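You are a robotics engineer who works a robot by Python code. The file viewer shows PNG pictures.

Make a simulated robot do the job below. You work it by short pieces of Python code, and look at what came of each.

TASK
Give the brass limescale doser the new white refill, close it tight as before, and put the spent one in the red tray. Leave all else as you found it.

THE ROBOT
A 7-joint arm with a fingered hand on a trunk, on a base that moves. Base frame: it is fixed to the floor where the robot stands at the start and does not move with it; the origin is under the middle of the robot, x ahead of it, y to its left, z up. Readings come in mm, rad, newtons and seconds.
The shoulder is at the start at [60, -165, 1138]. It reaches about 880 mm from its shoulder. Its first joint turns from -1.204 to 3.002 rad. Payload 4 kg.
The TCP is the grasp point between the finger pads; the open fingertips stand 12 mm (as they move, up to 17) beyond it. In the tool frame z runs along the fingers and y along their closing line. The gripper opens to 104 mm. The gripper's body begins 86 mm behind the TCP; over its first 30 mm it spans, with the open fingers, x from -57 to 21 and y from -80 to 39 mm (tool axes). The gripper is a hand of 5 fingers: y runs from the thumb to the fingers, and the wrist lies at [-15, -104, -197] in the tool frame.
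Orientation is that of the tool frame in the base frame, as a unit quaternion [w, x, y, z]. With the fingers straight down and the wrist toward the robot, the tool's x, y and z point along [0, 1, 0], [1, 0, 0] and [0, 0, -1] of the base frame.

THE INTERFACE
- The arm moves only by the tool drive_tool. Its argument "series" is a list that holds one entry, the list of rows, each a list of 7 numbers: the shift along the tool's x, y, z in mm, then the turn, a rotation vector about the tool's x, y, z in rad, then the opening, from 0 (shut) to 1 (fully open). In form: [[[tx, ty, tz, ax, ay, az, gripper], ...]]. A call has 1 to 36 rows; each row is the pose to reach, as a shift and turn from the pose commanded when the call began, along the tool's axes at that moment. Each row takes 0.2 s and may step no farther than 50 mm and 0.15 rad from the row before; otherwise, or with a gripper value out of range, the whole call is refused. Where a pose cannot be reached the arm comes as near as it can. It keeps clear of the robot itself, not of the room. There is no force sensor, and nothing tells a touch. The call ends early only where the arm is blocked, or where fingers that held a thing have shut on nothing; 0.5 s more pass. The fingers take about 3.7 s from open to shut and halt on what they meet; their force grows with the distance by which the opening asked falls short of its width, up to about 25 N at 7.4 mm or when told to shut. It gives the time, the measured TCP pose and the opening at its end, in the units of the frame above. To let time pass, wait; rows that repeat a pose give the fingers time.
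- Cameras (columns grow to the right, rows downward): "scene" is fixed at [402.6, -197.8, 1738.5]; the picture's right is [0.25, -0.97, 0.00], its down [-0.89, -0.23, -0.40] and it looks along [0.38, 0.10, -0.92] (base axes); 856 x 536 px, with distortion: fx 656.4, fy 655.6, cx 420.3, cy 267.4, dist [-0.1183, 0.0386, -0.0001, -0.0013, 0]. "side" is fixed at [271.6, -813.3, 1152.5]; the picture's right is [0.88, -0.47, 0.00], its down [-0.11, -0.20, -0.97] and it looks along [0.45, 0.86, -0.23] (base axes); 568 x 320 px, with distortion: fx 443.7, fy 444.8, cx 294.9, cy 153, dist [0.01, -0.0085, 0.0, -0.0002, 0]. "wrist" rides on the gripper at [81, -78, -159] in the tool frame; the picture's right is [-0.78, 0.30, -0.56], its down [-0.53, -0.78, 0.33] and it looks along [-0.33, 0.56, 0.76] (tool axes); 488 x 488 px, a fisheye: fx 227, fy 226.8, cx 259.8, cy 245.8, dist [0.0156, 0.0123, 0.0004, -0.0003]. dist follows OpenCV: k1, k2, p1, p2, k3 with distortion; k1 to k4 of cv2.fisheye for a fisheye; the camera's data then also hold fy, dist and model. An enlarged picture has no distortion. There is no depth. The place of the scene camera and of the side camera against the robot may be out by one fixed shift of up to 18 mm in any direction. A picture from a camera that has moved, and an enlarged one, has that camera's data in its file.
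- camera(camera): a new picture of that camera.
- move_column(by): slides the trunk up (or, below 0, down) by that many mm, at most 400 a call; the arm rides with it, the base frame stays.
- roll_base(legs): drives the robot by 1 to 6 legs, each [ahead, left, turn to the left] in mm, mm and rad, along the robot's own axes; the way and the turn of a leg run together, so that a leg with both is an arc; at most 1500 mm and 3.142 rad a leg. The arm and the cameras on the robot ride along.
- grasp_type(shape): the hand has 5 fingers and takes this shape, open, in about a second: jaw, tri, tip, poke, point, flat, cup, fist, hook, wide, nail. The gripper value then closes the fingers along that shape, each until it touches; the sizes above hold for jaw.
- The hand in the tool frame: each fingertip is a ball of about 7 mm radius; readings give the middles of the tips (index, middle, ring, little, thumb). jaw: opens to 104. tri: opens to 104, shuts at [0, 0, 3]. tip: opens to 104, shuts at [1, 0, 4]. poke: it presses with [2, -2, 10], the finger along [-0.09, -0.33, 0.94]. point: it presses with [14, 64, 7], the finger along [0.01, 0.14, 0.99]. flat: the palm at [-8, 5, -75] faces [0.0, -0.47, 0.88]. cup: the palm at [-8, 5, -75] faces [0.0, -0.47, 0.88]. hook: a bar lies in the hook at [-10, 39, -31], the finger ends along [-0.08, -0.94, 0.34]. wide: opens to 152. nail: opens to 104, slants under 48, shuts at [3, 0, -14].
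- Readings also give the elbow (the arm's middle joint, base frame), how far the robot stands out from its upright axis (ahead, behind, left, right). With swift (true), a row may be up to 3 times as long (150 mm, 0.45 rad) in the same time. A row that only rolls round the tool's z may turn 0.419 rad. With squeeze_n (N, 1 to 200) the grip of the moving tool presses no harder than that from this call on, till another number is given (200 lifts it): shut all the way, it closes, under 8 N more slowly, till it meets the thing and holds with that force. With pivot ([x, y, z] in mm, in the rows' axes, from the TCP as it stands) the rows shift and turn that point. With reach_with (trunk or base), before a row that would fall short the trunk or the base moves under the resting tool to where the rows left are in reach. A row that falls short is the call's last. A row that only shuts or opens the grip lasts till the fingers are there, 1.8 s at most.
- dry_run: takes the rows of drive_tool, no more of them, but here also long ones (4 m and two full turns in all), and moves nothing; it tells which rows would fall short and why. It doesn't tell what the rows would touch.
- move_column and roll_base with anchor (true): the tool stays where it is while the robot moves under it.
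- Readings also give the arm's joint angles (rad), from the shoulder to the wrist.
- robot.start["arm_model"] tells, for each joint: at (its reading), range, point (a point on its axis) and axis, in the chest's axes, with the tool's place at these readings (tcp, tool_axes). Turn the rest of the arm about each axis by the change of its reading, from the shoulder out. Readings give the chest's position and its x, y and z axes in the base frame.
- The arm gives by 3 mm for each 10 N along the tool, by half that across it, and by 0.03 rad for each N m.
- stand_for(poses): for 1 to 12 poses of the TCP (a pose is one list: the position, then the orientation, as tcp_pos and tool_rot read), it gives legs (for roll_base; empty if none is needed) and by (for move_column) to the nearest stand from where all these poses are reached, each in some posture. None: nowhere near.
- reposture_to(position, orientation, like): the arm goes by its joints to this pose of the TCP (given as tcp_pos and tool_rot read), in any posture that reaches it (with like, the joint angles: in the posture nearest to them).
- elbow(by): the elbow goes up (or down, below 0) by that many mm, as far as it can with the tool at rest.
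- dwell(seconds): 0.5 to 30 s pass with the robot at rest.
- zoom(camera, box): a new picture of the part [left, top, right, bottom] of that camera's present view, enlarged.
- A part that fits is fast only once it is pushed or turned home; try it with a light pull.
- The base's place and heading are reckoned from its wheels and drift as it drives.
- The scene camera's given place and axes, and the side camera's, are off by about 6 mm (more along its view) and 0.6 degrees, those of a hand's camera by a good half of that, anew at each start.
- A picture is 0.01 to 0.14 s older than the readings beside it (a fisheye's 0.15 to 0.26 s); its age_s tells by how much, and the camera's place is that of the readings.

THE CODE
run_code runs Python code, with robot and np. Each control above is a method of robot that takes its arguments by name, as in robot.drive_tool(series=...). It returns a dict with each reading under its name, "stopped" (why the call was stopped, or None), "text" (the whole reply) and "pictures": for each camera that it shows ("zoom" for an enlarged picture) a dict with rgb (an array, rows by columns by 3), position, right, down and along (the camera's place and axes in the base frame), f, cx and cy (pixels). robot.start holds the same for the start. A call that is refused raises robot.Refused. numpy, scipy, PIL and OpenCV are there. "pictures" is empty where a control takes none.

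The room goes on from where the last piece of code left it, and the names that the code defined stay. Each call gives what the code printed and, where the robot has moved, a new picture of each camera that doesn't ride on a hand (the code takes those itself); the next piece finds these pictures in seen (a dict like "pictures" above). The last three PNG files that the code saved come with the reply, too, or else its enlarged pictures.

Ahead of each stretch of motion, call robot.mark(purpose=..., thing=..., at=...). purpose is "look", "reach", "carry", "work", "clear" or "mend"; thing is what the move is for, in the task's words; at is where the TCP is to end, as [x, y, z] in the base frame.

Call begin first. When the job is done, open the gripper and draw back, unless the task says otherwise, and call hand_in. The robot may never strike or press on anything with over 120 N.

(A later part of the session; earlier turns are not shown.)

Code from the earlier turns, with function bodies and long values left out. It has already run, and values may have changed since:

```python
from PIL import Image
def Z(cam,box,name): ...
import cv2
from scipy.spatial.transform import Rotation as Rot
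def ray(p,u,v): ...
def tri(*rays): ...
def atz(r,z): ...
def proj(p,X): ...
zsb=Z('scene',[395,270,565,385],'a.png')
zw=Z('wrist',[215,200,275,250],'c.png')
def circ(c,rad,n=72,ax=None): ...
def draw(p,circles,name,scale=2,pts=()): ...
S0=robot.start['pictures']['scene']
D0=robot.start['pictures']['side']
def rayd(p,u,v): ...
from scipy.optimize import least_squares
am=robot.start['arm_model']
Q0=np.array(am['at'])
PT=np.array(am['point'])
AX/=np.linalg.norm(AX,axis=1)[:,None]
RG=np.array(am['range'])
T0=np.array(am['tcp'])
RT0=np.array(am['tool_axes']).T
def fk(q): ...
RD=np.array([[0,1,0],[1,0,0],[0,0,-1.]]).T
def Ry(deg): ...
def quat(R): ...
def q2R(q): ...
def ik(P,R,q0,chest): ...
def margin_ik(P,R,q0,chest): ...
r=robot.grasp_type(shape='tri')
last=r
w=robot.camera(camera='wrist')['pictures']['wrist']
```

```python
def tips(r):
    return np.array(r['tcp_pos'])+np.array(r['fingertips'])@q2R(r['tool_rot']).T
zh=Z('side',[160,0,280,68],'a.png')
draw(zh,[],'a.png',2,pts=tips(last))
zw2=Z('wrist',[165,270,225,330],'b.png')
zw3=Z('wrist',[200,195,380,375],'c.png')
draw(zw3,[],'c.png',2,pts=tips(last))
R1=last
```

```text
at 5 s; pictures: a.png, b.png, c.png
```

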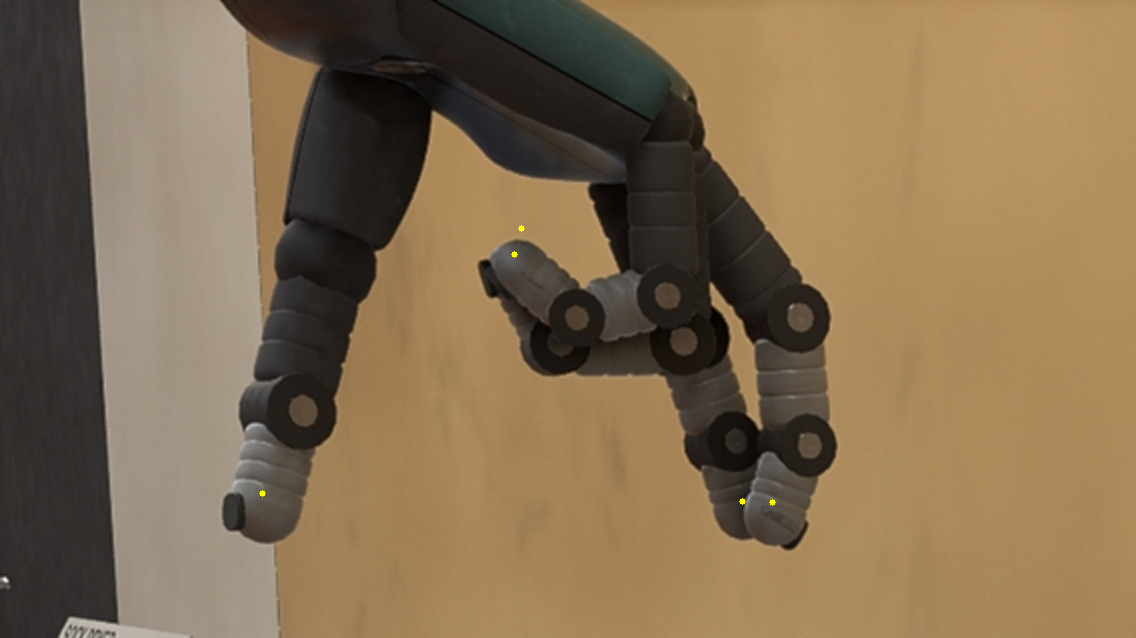

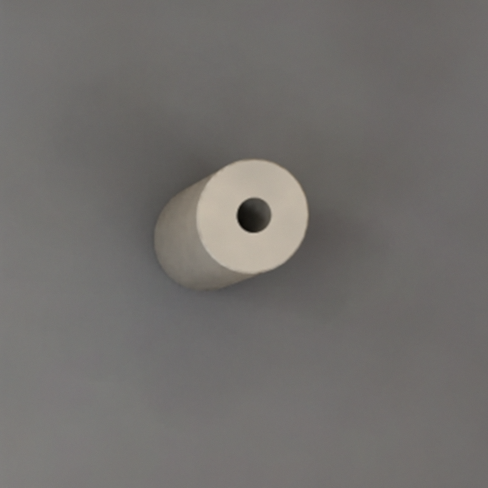

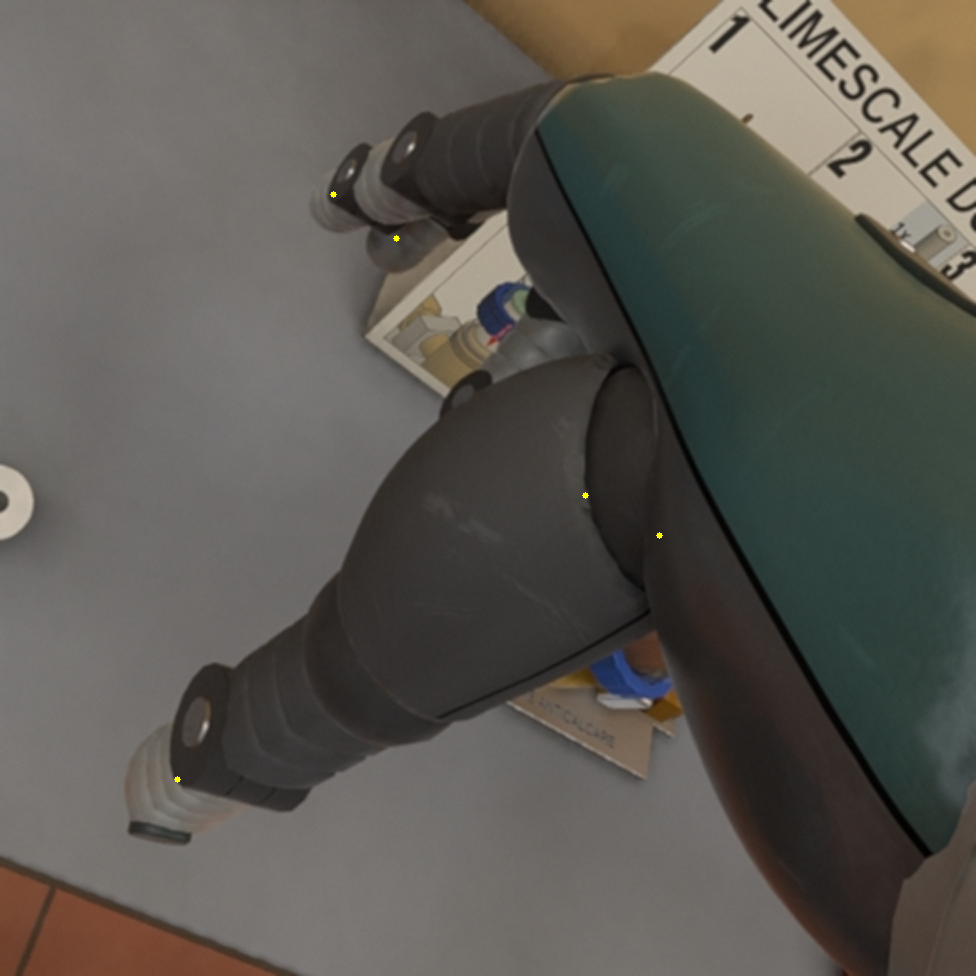

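```python
print(tri(ray(zw,249,221.5),ray(zw2,254,215)))
print(atz(ray(zw2,254,215),880), 'FR',atz(ray(zw3,646/2,777/2),842))
cmdP=np.array(last['tcp_pos'],float);cmdR=q2R(last['tool_rot']);cmdG=1.0
from scipy.spatial.transform import Slerp
from scipy.interpolate import PchipInterpolator
def rows_of(poses):
    return [[*map(float,cmdR.T@(P-cmdP)),*map(float,Rot.from_matrix(cmdR.T@R).as_rotvec()),float(np.clip(g,0,1))] for P,R,g in poses]
def send(poses,show=True,**kw):
    global cmdP,cmdR,cmdG,last
    r=robot.drive_tool(series=[rows_of(poses)],**kw);last=r
    if r['stopped']:
        print('STOPPED',r['stopped']);print(r['text'])
        cmdP=np.array(r['tcp_pos'],float);cmdR=q2R(r['tool_rot'])
    else:
        cmdP,cmdR=np.array(poses[-1][0],float),poses[-1][1]
    cmdG=poses[-1][2]
    if show: rep(r)
    return r
def yaw_of(R): 
    y=R[:,1];return np.degrees(np.arctan2(y[1],y[0]))
def rep(r):
    R=q2R(r['tool_rot'])
    print('t',r['time_s'],'tcp',r['tcp_pos'],'err',np.array(r['tcp_pos'])-cmdP,'yaw %.1f'%yaw_of(R),'roterr deg',np.degrees(Rot.from_matrix(R@cmdR.T).as_rotvec()),'w',r['width'],'\n  tips',r['fingertips'],'\n  q',r['joint angles'],'chest',r['chest position'])
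def line(P,R=None,g=None,step=35,ang=0.13,n=None,start=None,ease=True):
    P0,R0,g0=start if start is not None else (cmdP,cmdR,cmdG)
    P=np.array(P,float);R=R0 if R is None else R;g=g0 if g is None else g
    rv=Rot.from_matrix(R@R0.T).as_rotvec()
    k=1.25 if ease else 1
    if n is None: n=max(1,int(np.ceil(k*max(np.linalg.norm(P-P0)/step,np.linalg.norm(rv)/ang))))
    out=[]
    for i in range(1,n+1):
        s=i/n
        if ease: s=0.5*s+0.5*(3*s*s-2*s**3)
        out.append((P0+(P-P0)*s,Rot.from_rotvec(rv*s).as_matrix()@R0,g0+(g-g0)*s))
    return out
ps=line([705,-222,1010],Ry(-60),0.75)
test=ps+[(np.array([705,-222,1010.]),Ry(-160),.75),(np.array([705,-222,912.]),Ry(-160),.75),(np.array([705,-222,912.]),Ry(-70),.75),(np.array([705,-222,912.]),Ry(20),.75)]
print(len(ps));print(robot.dry_run(series=[rows_of(test)])['text'])
```

```text
(array([614.54, 123.39, 882.72]), [0.18, 0.18])
[615.28 122.6  880.  ] FR [ 656.26 -317.79  842.  ]
15
every row is in reach
fingertips at the last pose, as now bent (base frame): [[754.0, -193.0, 910.0], [761.0, -209.0, 909.0], [704.0, -247.0, 964.0], [706.0, -258.0, 968.0], [647.0, -241.0, 911.0]]
at 5 s; pictures: scene, side
```

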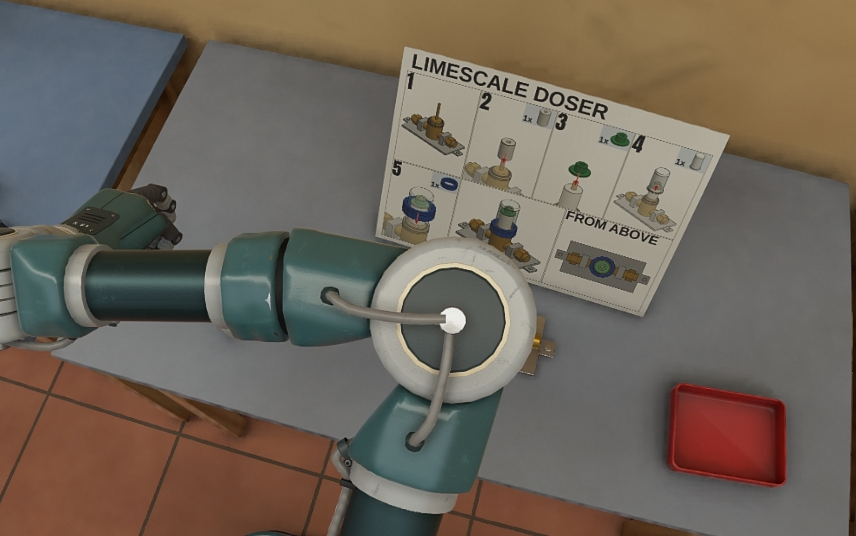

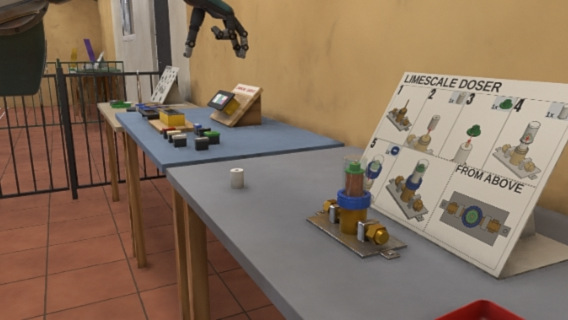

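```python
robot.mark(purpose='reach',thing='blue ring of the limescale doser',at=[700,-224,1020])
r=robot.grasp_type(shape='jaw')
r=send(line([700,-224,1020],Ry(-36),0.70))
LOG=[]
def wz(X,half,name=None):
    # wrist zoom centred on base point X
    p=robot.camera(camera='wrist')['pictures']['wrist']
    d=np.array(X)-p['position'];c=np.array([d@p['right'],d@p['down'],d@p['along']])
    K=np.array([[p['f'],0,p['cx']],[0,p['fy'],p['cy']],[0,0,1.]])
    u,v=cv2.fisheye.projectPoints(c.reshape(1,1,3),np.zeros(3),np.zeros(3),K,np.array(p['dist'],float))[0][0,0]
    z=robot.zoom(camera='wrist',box=[int(max(0,u-half)),int(max(0,v-half)),int(min(488,u+half)),int(min(488,v+half))])['pictures']['zoom']
    z['tcp']=np.array(last['tcp_pos']);z['R']=q2R(last['tool_rot']);z['tips']=tips(last)
    if name: draw(z,[],name,2)
    return z
def fz(cam,X,hw,hh,name=None,scale=2):
    p=S0 if cam=='scene' else D0
    d=np.array(X)-p['position'];c=np.array([d@p['right'],d@p['down'],d@p['along']])
    K=np.array([[p['f'],0,p['cx']],[0,p['fy'],p['cy']],[0,0,1.]])
    u,v=cv2.projectPoints(c.reshape(1,1,3),np.zeros(3),np.zeros(3),K,np.array(p['dist'],float))[0][0,0]
    H,W=p['rgb'].shape[:2]
    z=robot.zoom(camera=cam,box=[int(max(0,u-hw)),int(max(0,v-hh)),int(min(W,u+hw)),int(min(H,v+hh))])['pictures']['zoom']
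    z['tcp']=np.array(last['tcp_pos']);z['R']=q2R(last['tool_rot']);z['tips']=tips(last)
    if name: draw(z,[],name,scale)
    return z
sA=fz('side',[705,-210,1035],90,65)
draw(sA,[],'a.png',2.5,pts=tips(last))
wA=wz([700,-224,940],70,'b.png')
```

```text
t 9.2 tcp [699.2, -225.3, 1020.0] err [-0.8 -1.3  0. ] yaw -36.3 roterr deg [-0.1  -0.05 -0.25] w 74.0 
  tips [[5.9, 43.2, 4.3], [-11.1, 44.9, 3.9], [-27.4, 45.1, 0.3], [-42.7, 44.1, -12.3], [0.3, -44.9, 2.9]] 
  q [1.754, 0.937, -1.861, 1.974, -2.18, 1.48, -1.407] chest [149.4, -4.0, 1238.1]
at 9 s; pictures: scene, side, a.png, b.png
```

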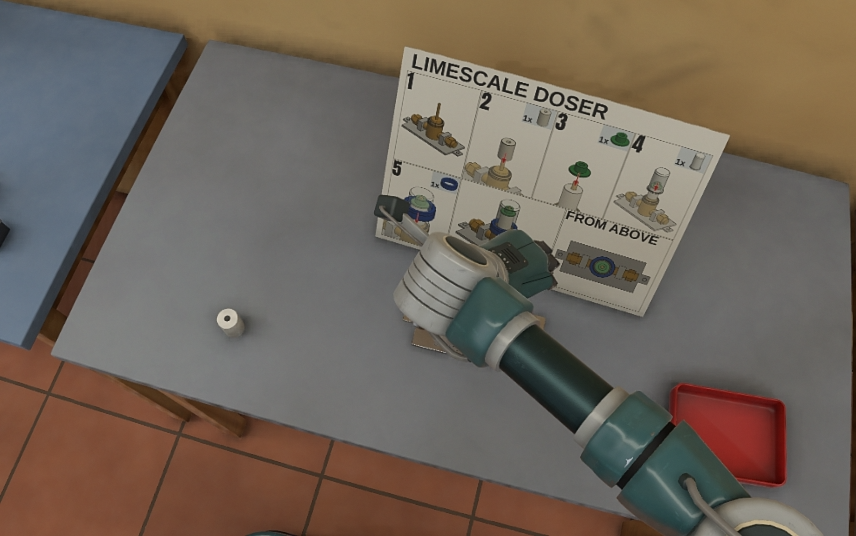

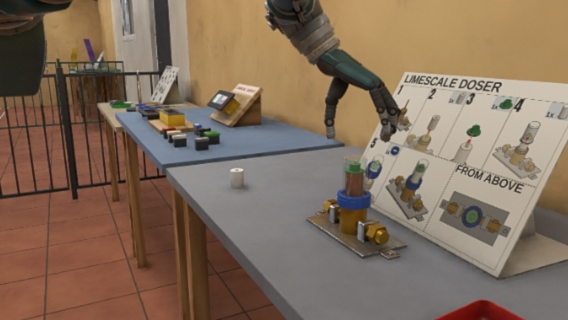

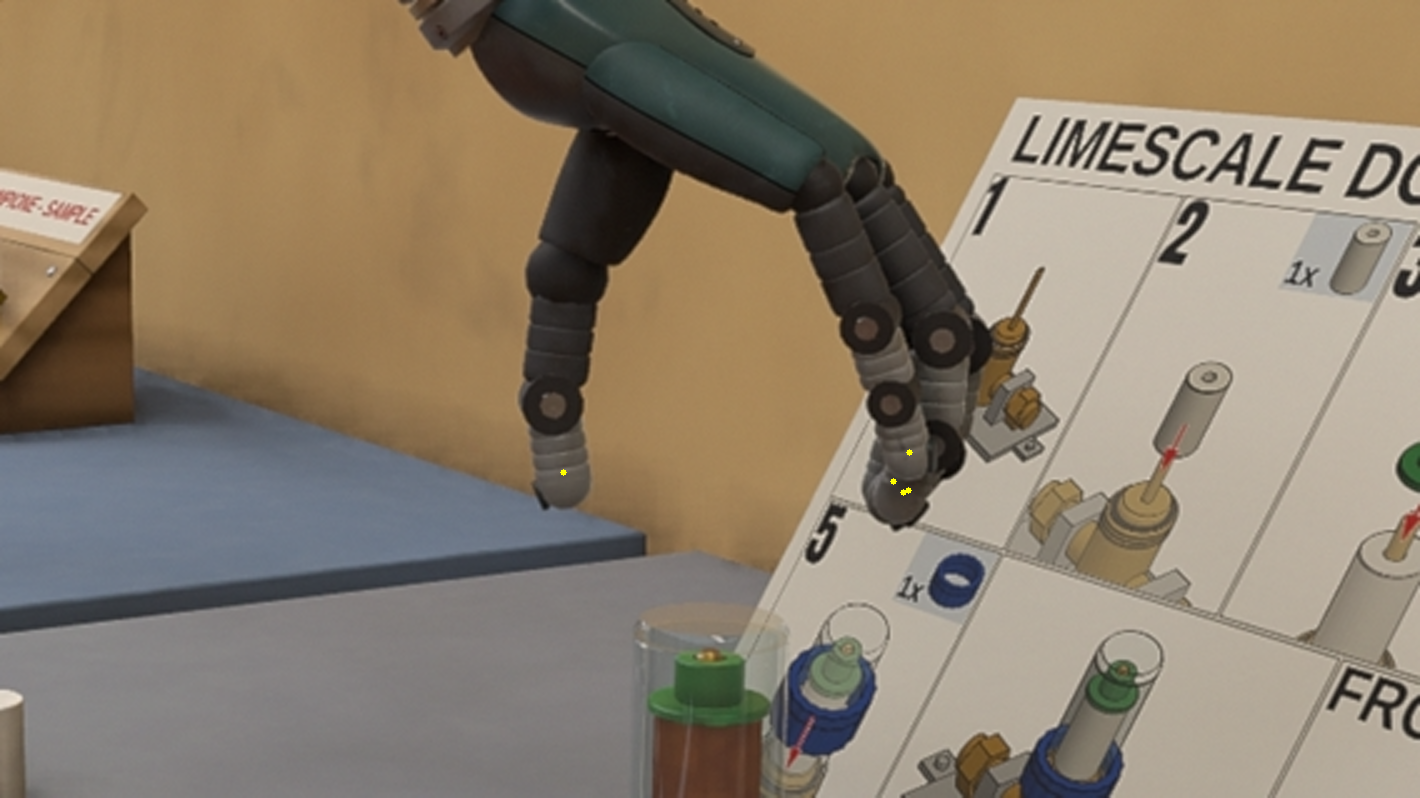

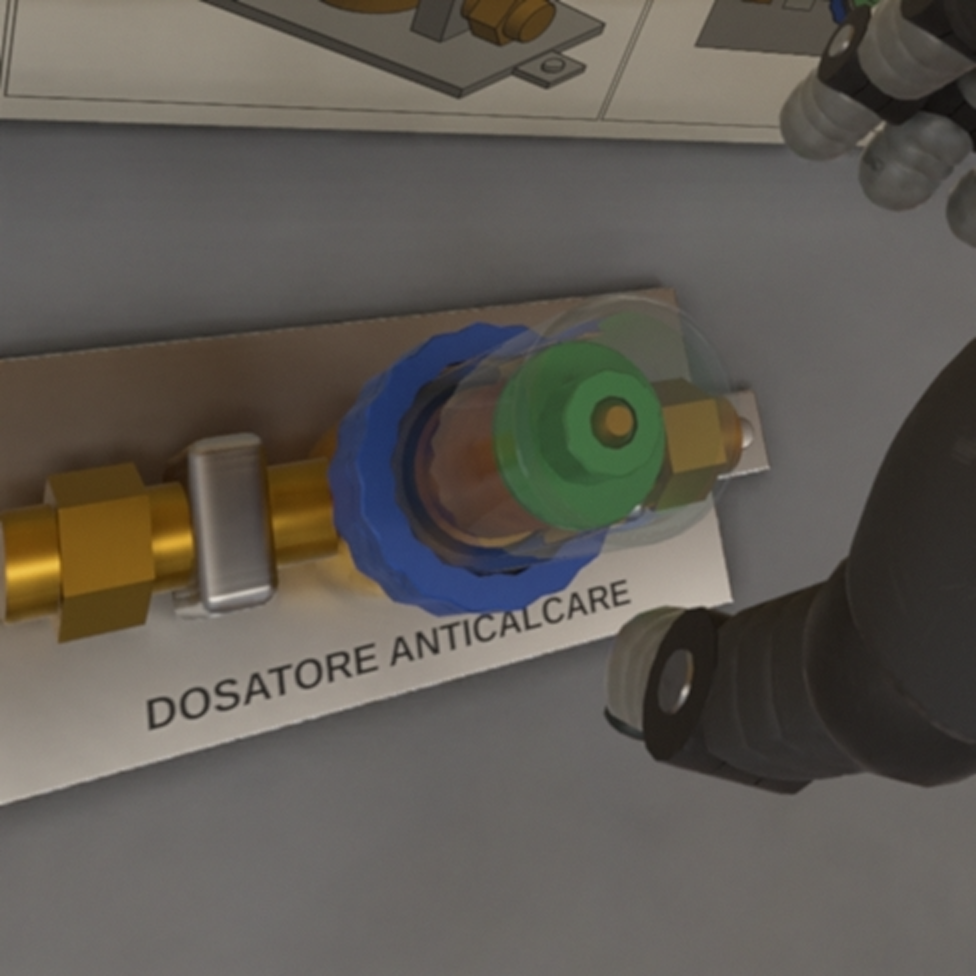

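```python
wA2=wz([700,-221,966],30,'c.png')
rA=ray(wA,616/2,420/2)
print(atz(rA,966), tri(rA,ray(sA,710/2.5,652/2.5)))
r=send(line([699,-222,1000],Ry(-155),0.78))
wB=wz([700,-224,940],70,'b.png')
sB=fz('side',[705,-210,1015],90,65)
draw(sB,[],'a.png',2.5,pts=tips(last))
```

```text
[ 696.95 -225.24  966.  ] (array([ 696.36, -223.66,  968.37]), [0.5, 0.5])
t 14.2 tcp [696.9, -220.2, 1000.5] err [-2.1  1.8  0.5] yaw -154.8 roterr deg [0.12 0.19 0.16] w 81.1 
  tips [[5.6, 47.0, 3.9], [-11.1, 47.1, 3.8], [-27.0, 47.4, 0.2], [-43.1, 47.6, -14.3], [-0.5, -49.1, 3.0]] 
  q [1.773, 0.475, -2.1, 1.133, -1.138, 1.909, 0.113] chest [149.9, -3.0, 1237.7]
at 14 s; pictures: scene, side, c.png, b.png, a.png
```

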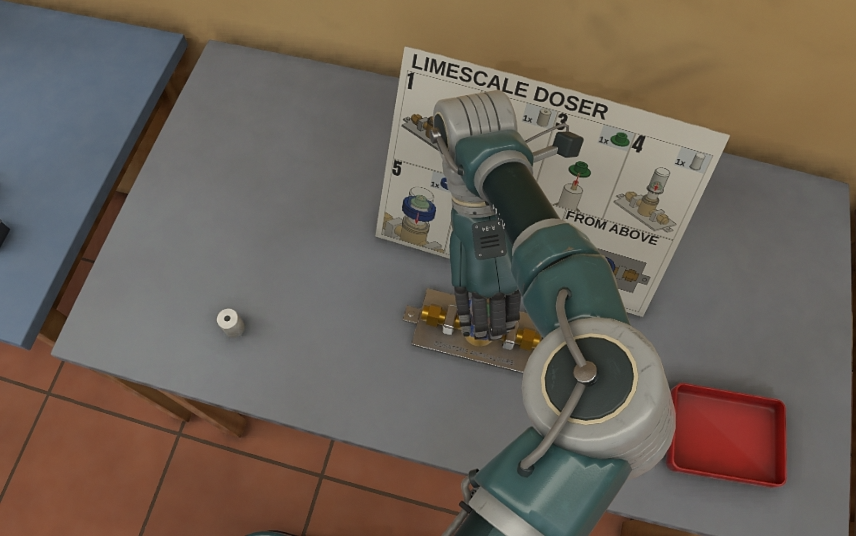

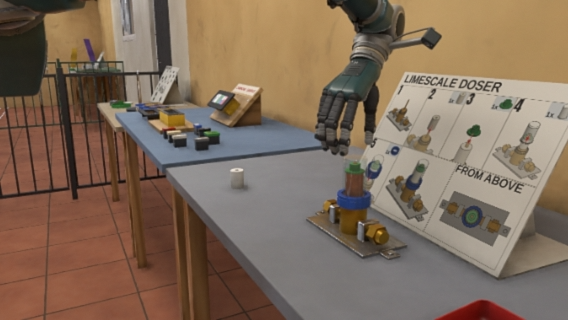

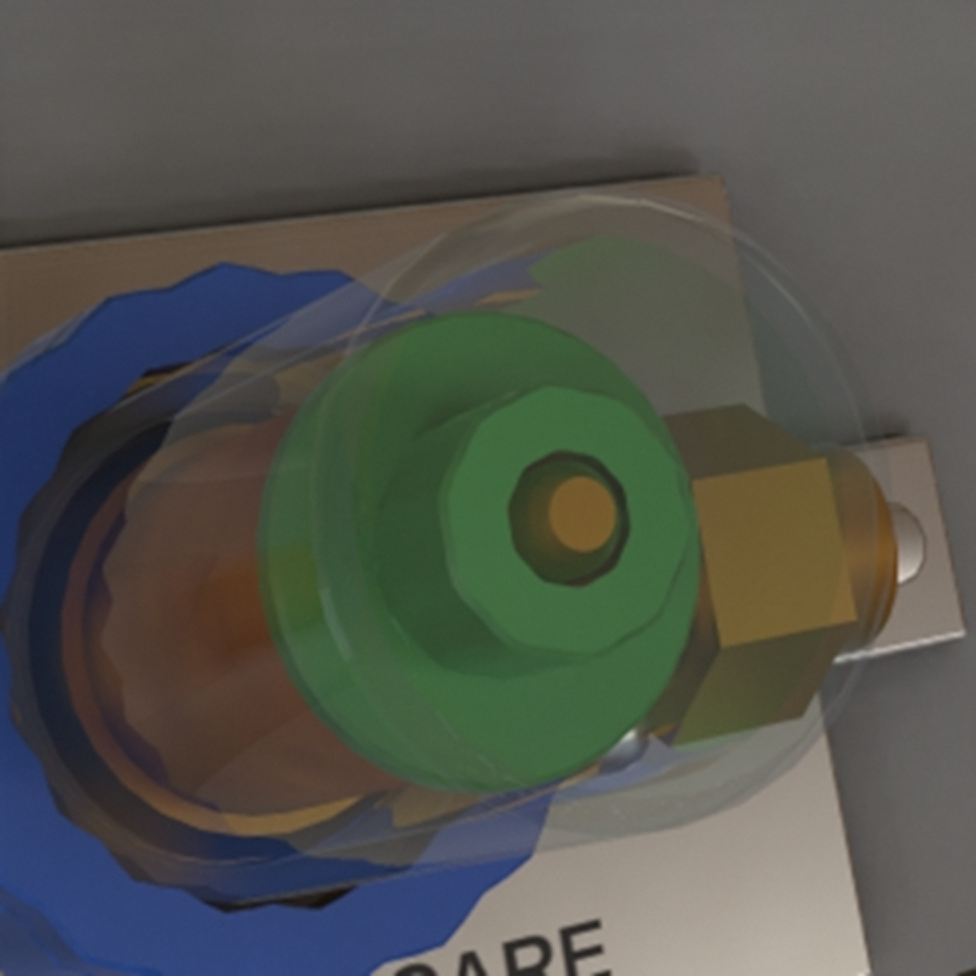

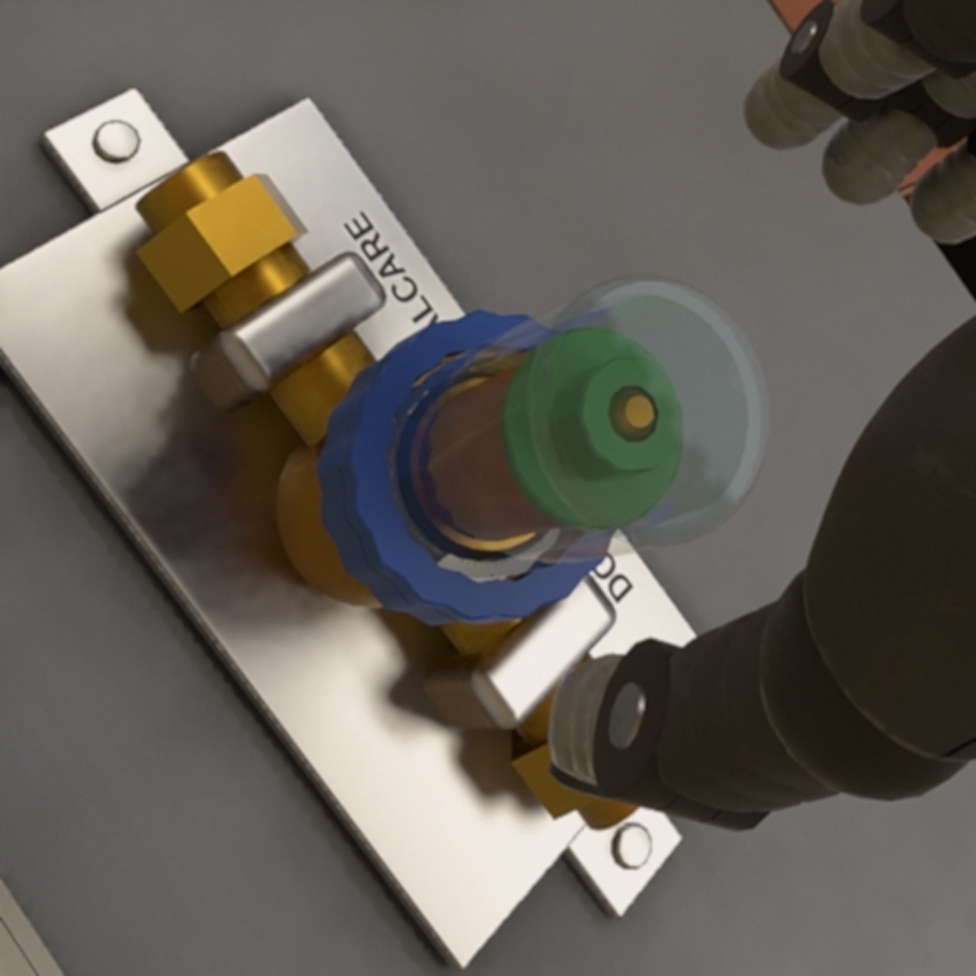

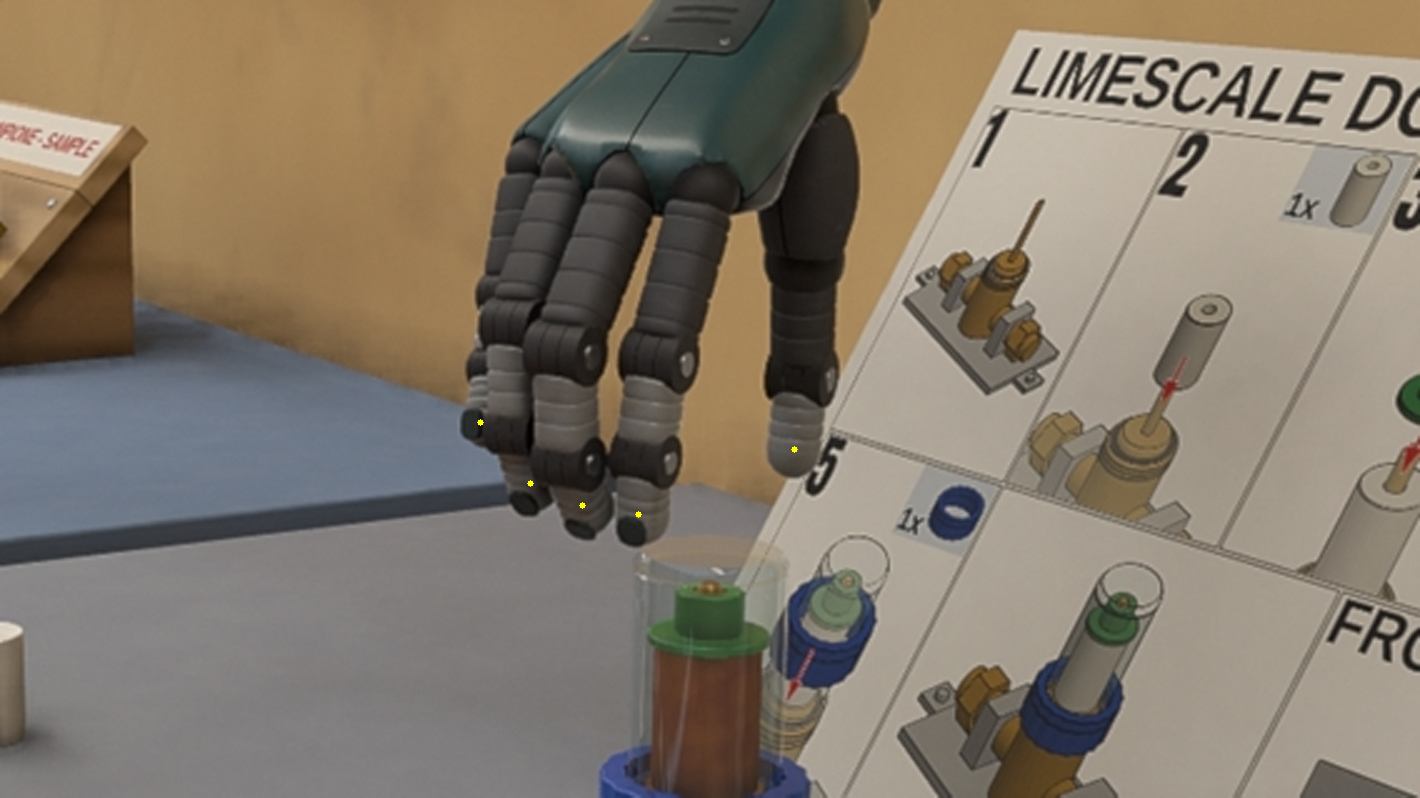

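```python
wB2=wz([697,-223,968],30,'c.png')
rB=ray(wB,639/2,411/2)
print(tri(rA,rB),tri(rA,rB,ray(sB,710/2.5,584/2.5)))
print(tri(ray(wA2,582/2,514/2),rB))
print('plate BR',tri(ray(wA,673/2,288/2),ray(zsb,730,221)))
print('plate FR',tri(ray(wA,732/2,602/2),ray(wB,308/2,99/2)))
for w_ in (wA,wB):
    print(w_['R'].T@(w_['position']-w_['tcp']), w_['R'].T@w_['along']*100)
print(last['text'])
```

```text
(array([ 697.21, -221.74,  971.32]), [0.9, 0.9]) (array([ 696.72, -222.18,  968.93]), [1.33, 1.44, 0.92])
(array([ 697.2, -221.9,  971.6]), [1.08, 1.08])
plate BR (array([ 732.65, -293.86,  879.03]), [1.52, 1.52])
plate FR (array([ 653.2 , -308.15,  852.68]), [1.48, 1.48])
[  79.99  -80.18 -158.22] [-33.23  55.75  76.08]
[  83.44  -77.76 -158.85] [-33.54  55.59  76.06]
time_s: 14.2
tcp_pos: [696.9, -220.2, 1000.5]
tool_rot: [0.0, 0.844, -0.536, -0.002]
width: 81.1
shape: jaw
fingertips: [[5.6, 47.0, 3.9], [-11.1, 47.1, 3.8], [-27.0, 47.4, 0.2], [-43.1, 47.6, -14.3], [-0.5, -49.1, 3.0]]
joint angles: [1.773, 0.475, -2.1, 1.133, -1.138, 1.909, 0.113]
elbow: [512.3, -303.4, 1291.7]
joints allow a turn about the tool's z of: [2.793, -3.142]
trunk travel left (down, up): [-733.0, 177.0]
robot x, y, heading: [142.8, 0.3, -0.005]
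stands out: [705.0, 240.0, 240.0, 388.0]
chest position: [149.9, -3.0, 1237.7]
chest axes: [[1.0, -0.0019, -0.0032], [0.0019, 1.0, 0.0023], [0.0032, -0.0023, 1.0]]
at 14 s; pictures: c.png
```

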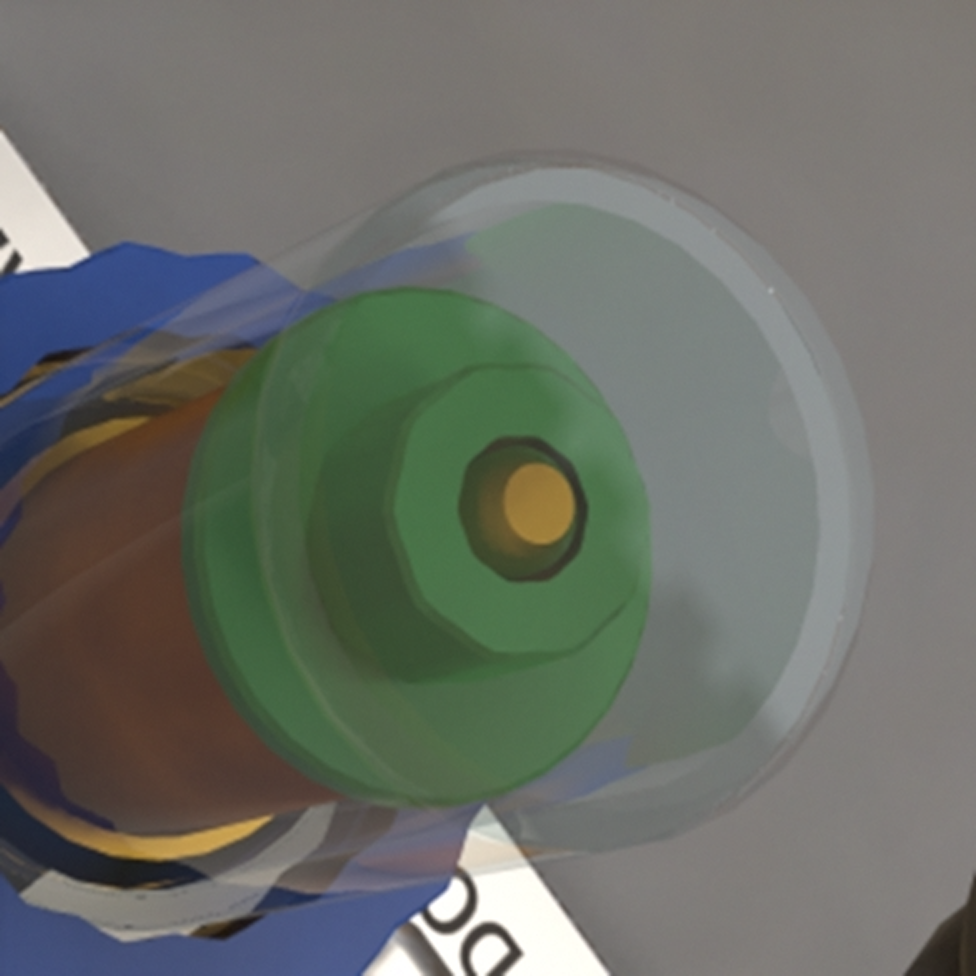

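```python
AXIS=np.array([699.0,-221.8])
def gp(xy,z,yaw,off=(-4,0),tilt=0.0):
    R=Ry(yaw)@Rot.from_euler('x',-tilt,degrees=True).as_matrix()
    return np.array([xy[0],xy[1],z])-R@np.array([off[0],off[1],0.]),R
def ringp(z,yaw,xy=None): return gp(AXIS if xy is None else xy,z,yaw,(-4,0),1.5)
P,R=ringp(912,-155)
robot.mark(purpose='reach',thing='blue ring of the limescale doser',at=P.tolist())
P1,R1_=ringp(982,-155)
ps=[(P1,R1_,0.78)]+line(P,R,0.78,step=18,start=(P1,R1_,0.78))
r=send(ps)
sC=fz('side',[705,-210,930],70,48)
draw(sC,[],'a.png',2.5,pts=tips(last))
wC=wz([697,-222,915],70,'b.png')
```

```text
t 15.8 tcp [699.9, -224.8, 913.5] err [-0.79  0.63  1.5 ] yaw -155.1 roterr deg [-0.16 -0.04 -0.09] w 81.2 
  tips [[5.6, 47.0, 3.9], [-11.1, 47.1, 3.8], [-27.0, 47.4, 0.2], [-43.1, 47.6, -14.3], [-0.5, -49.1, 3.0]] 
  q [1.604, 0.421, -2.121, 1.012, -1.197, 1.808, 0.072] chest [150.1, -2.9, 1237.7]
at 16 s; pictures: scene, side, a.png, b.png
```

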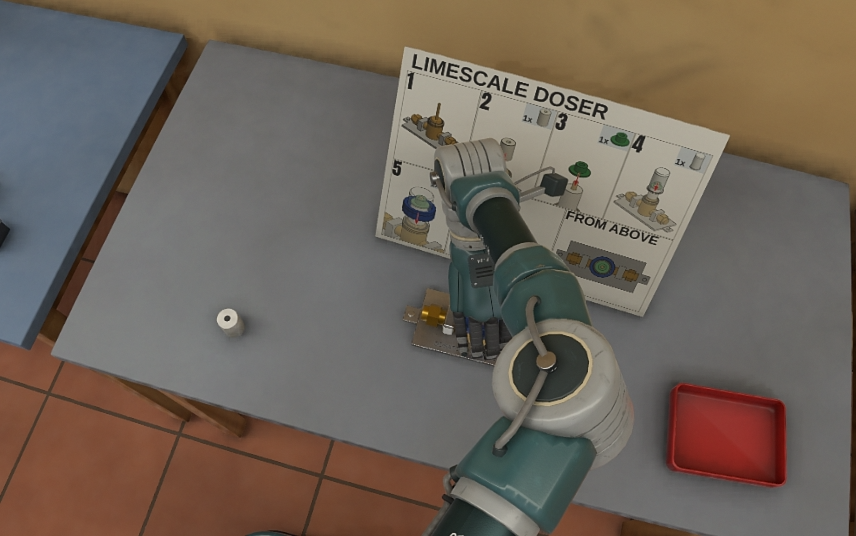

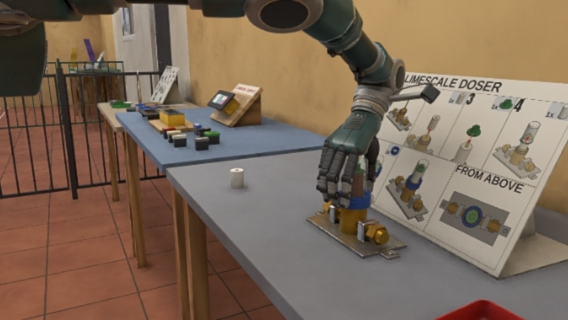

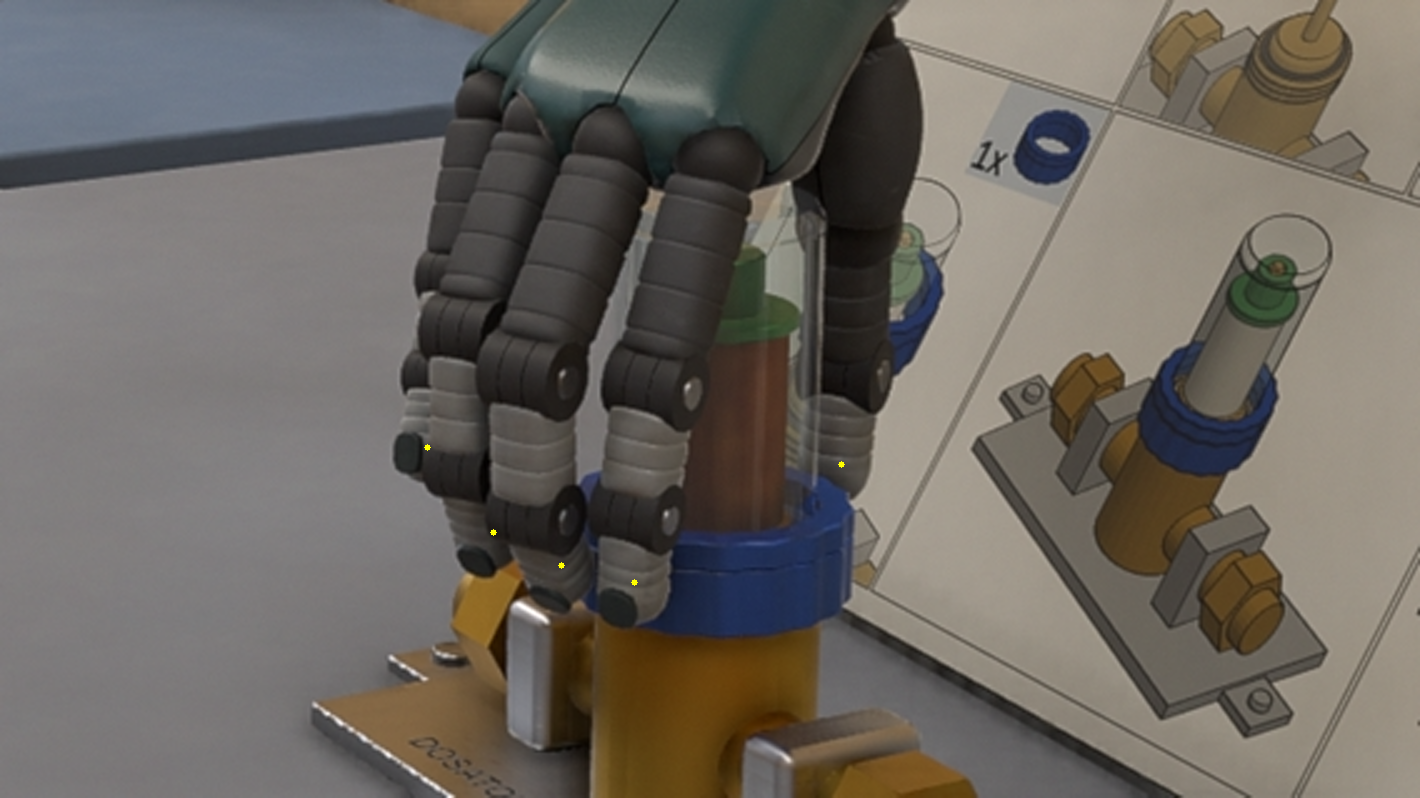

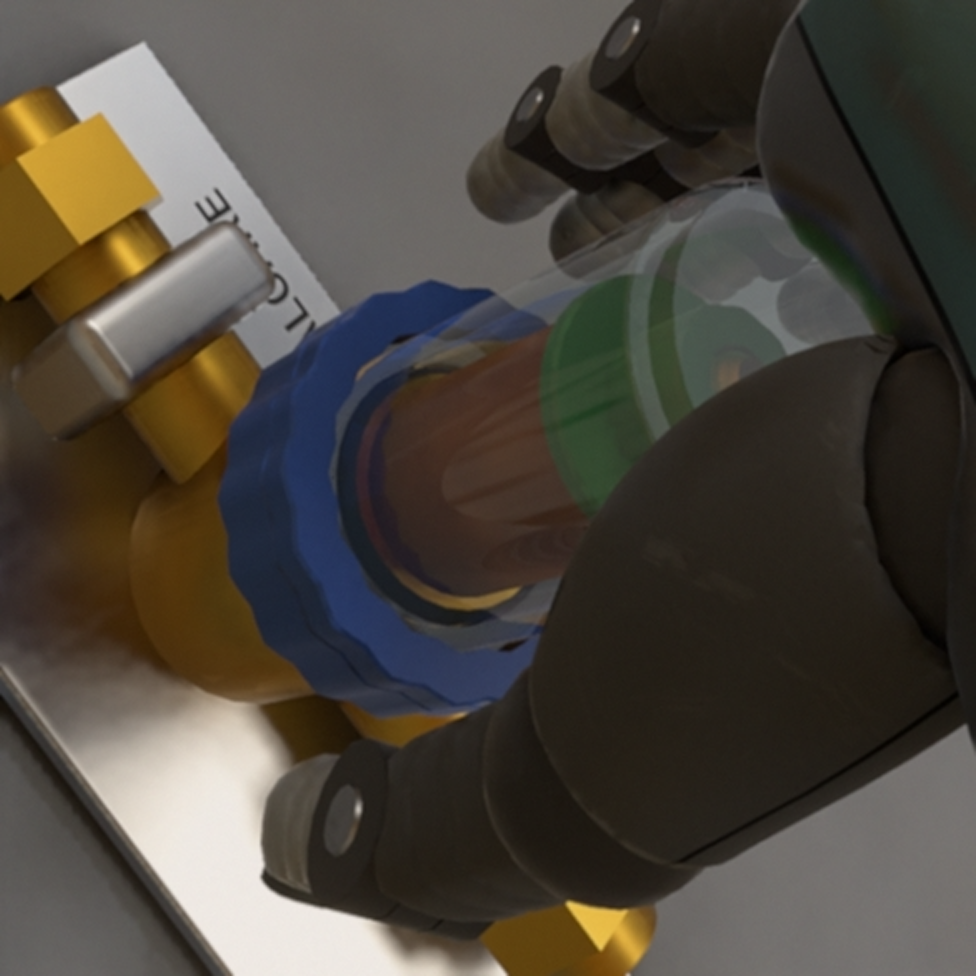

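```python
DEL=np.array([-7.4,-12.5,6.3])
def sh(p):
    q=dict(p);q['position']=np.array(p['position'])+DEL;return q
P,R=ringp(911,-155)
r=send([(P,R,0.66),(P,R,0.42)])
sD=fz('side',[705,-210,930],70,48)
ax=(697.2,-222)
draw(sh(sD),[((*ax,915),29.5),((*ax,895.5),29.5)],'a.png',2.5,pts=tips(last))
wD=wz([697,-222,915],70)
draw(wD,[((*ax,915),29.5),((*ax,895.5),29.5)],'b.png',2,pts=tips(last))
```

```text
t 17.3 tcp [698.7, -225.2, 912.1] err [-1.99  0.23  1.1 ] yaw -154.9 roterr deg [-0.12 -0.2   0.07] w 45.3 
  tips [[6.8, 30.1, 3.8], [-11.4, 30.5, 3.3], [-27.4, 26.6, 0.5], [-42.8, 27.2, -11.5], [1.7, -33.3, 3.1]] 
  q [1.604, 0.422, -2.121, 1.019, -1.197, 1.805, 0.075] chest [150.4, -3.9, 1237.1]
at 17 s; pictures: scene, side, a.png, b.png
```

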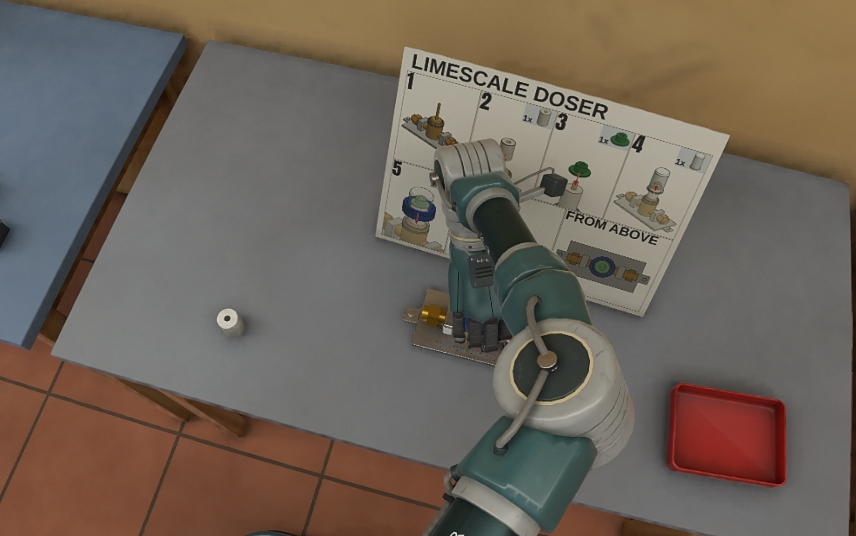

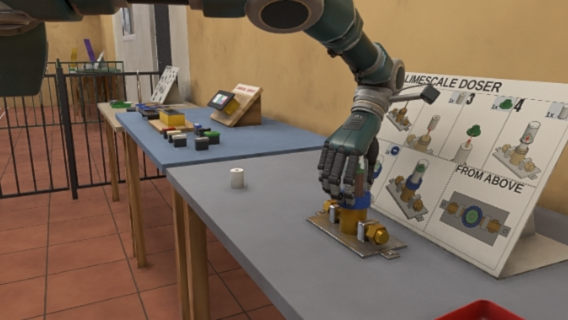

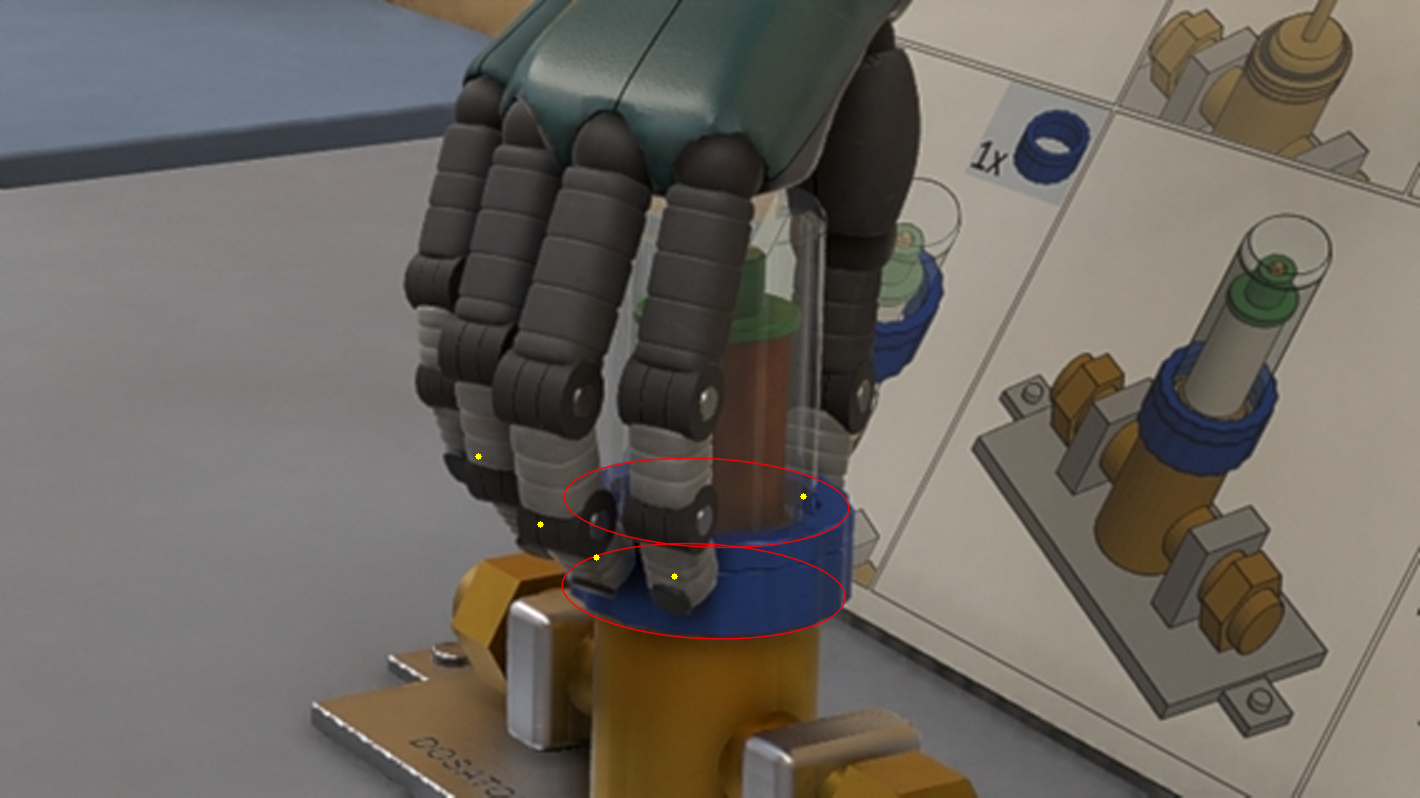

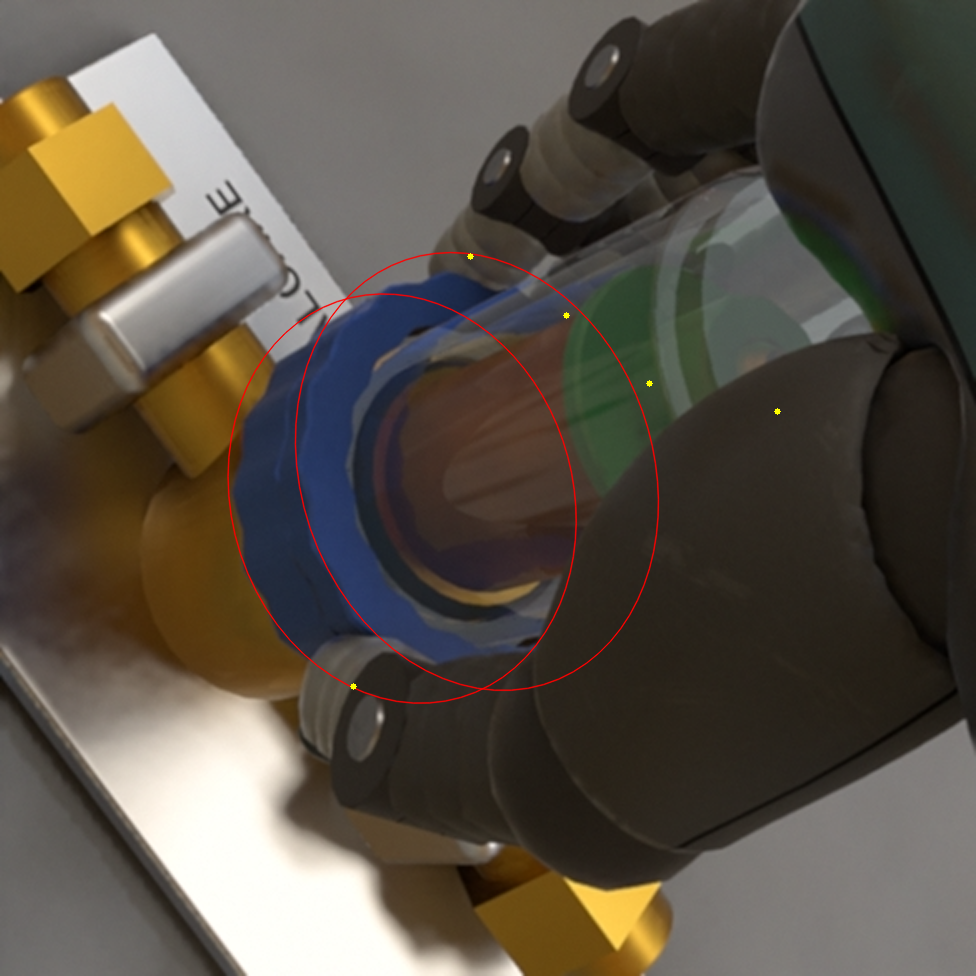

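```python
def arc(y0,y1,z0,z1,g0,g1=None,maxstep=8.3,f=None):
    f=f or ringp
    g1=g0 if g1 is None else g1
    tot=abs(y1-y0)
    n=int(np.ceil(tot/maxstep))+2
    w=np.ones(n);w[0]=w[-1]=0.35;
    if n>3: w[1]=w[-2]=0.7
    s=np.cumsum(w)/w.sum()
    return [(*f(z0+(z1-z0)*a,y0+(y1-y0)*a),g0+(g1-g0)*a) for a in s]
robot.mark(purpose='work',thing='blue ring of the limescale doser',at=ringp(912,20)[0].tolist())
P,R=ringp(911,-155)
r=send([(P,R,0.34)]+arc(-155,20,911,912,0.34))
sE=fz('side',[705,-210,930],70,48)
draw(sh(sE),[((*ax,915),29.5),((*ax,895.5),29.5)],'a.png',2.5,pts=tips(last))
WB=[253,240,393,380]
wE=wz([697,-222,915],70)
draw(wE,[((*ax,915),29.5),((*ax,895.5),29.5)],'b.png',2,pts=tips(last))
print(wD['cx'],wD['cy'],wE['cx'],wE['cy'])
```

```text
t 22.8 tcp [695.8, -216.6, 914.0] err [-1.83  1.44  2.  ] yaw 19.9 roterr deg [ 0.09 -0.13 -0.05] w 42.5 
  tips [[6.2, 29.5, 4.0], [-10.9, 32.9, 5.2], [-26.3, 23.8, -0.5], [-42.8, 26.4, -12.1], [-0.6, -32.2, 2.8]] 
  q [1.721, 1.072, -2.173, 1.88, -2.208, 0.546, -2.29] chest [148.9, -3.4, 1240.1]
239.3 95.9 235.6 85.9
at 23 s; pictures: scene, side, a.png, b.png
```

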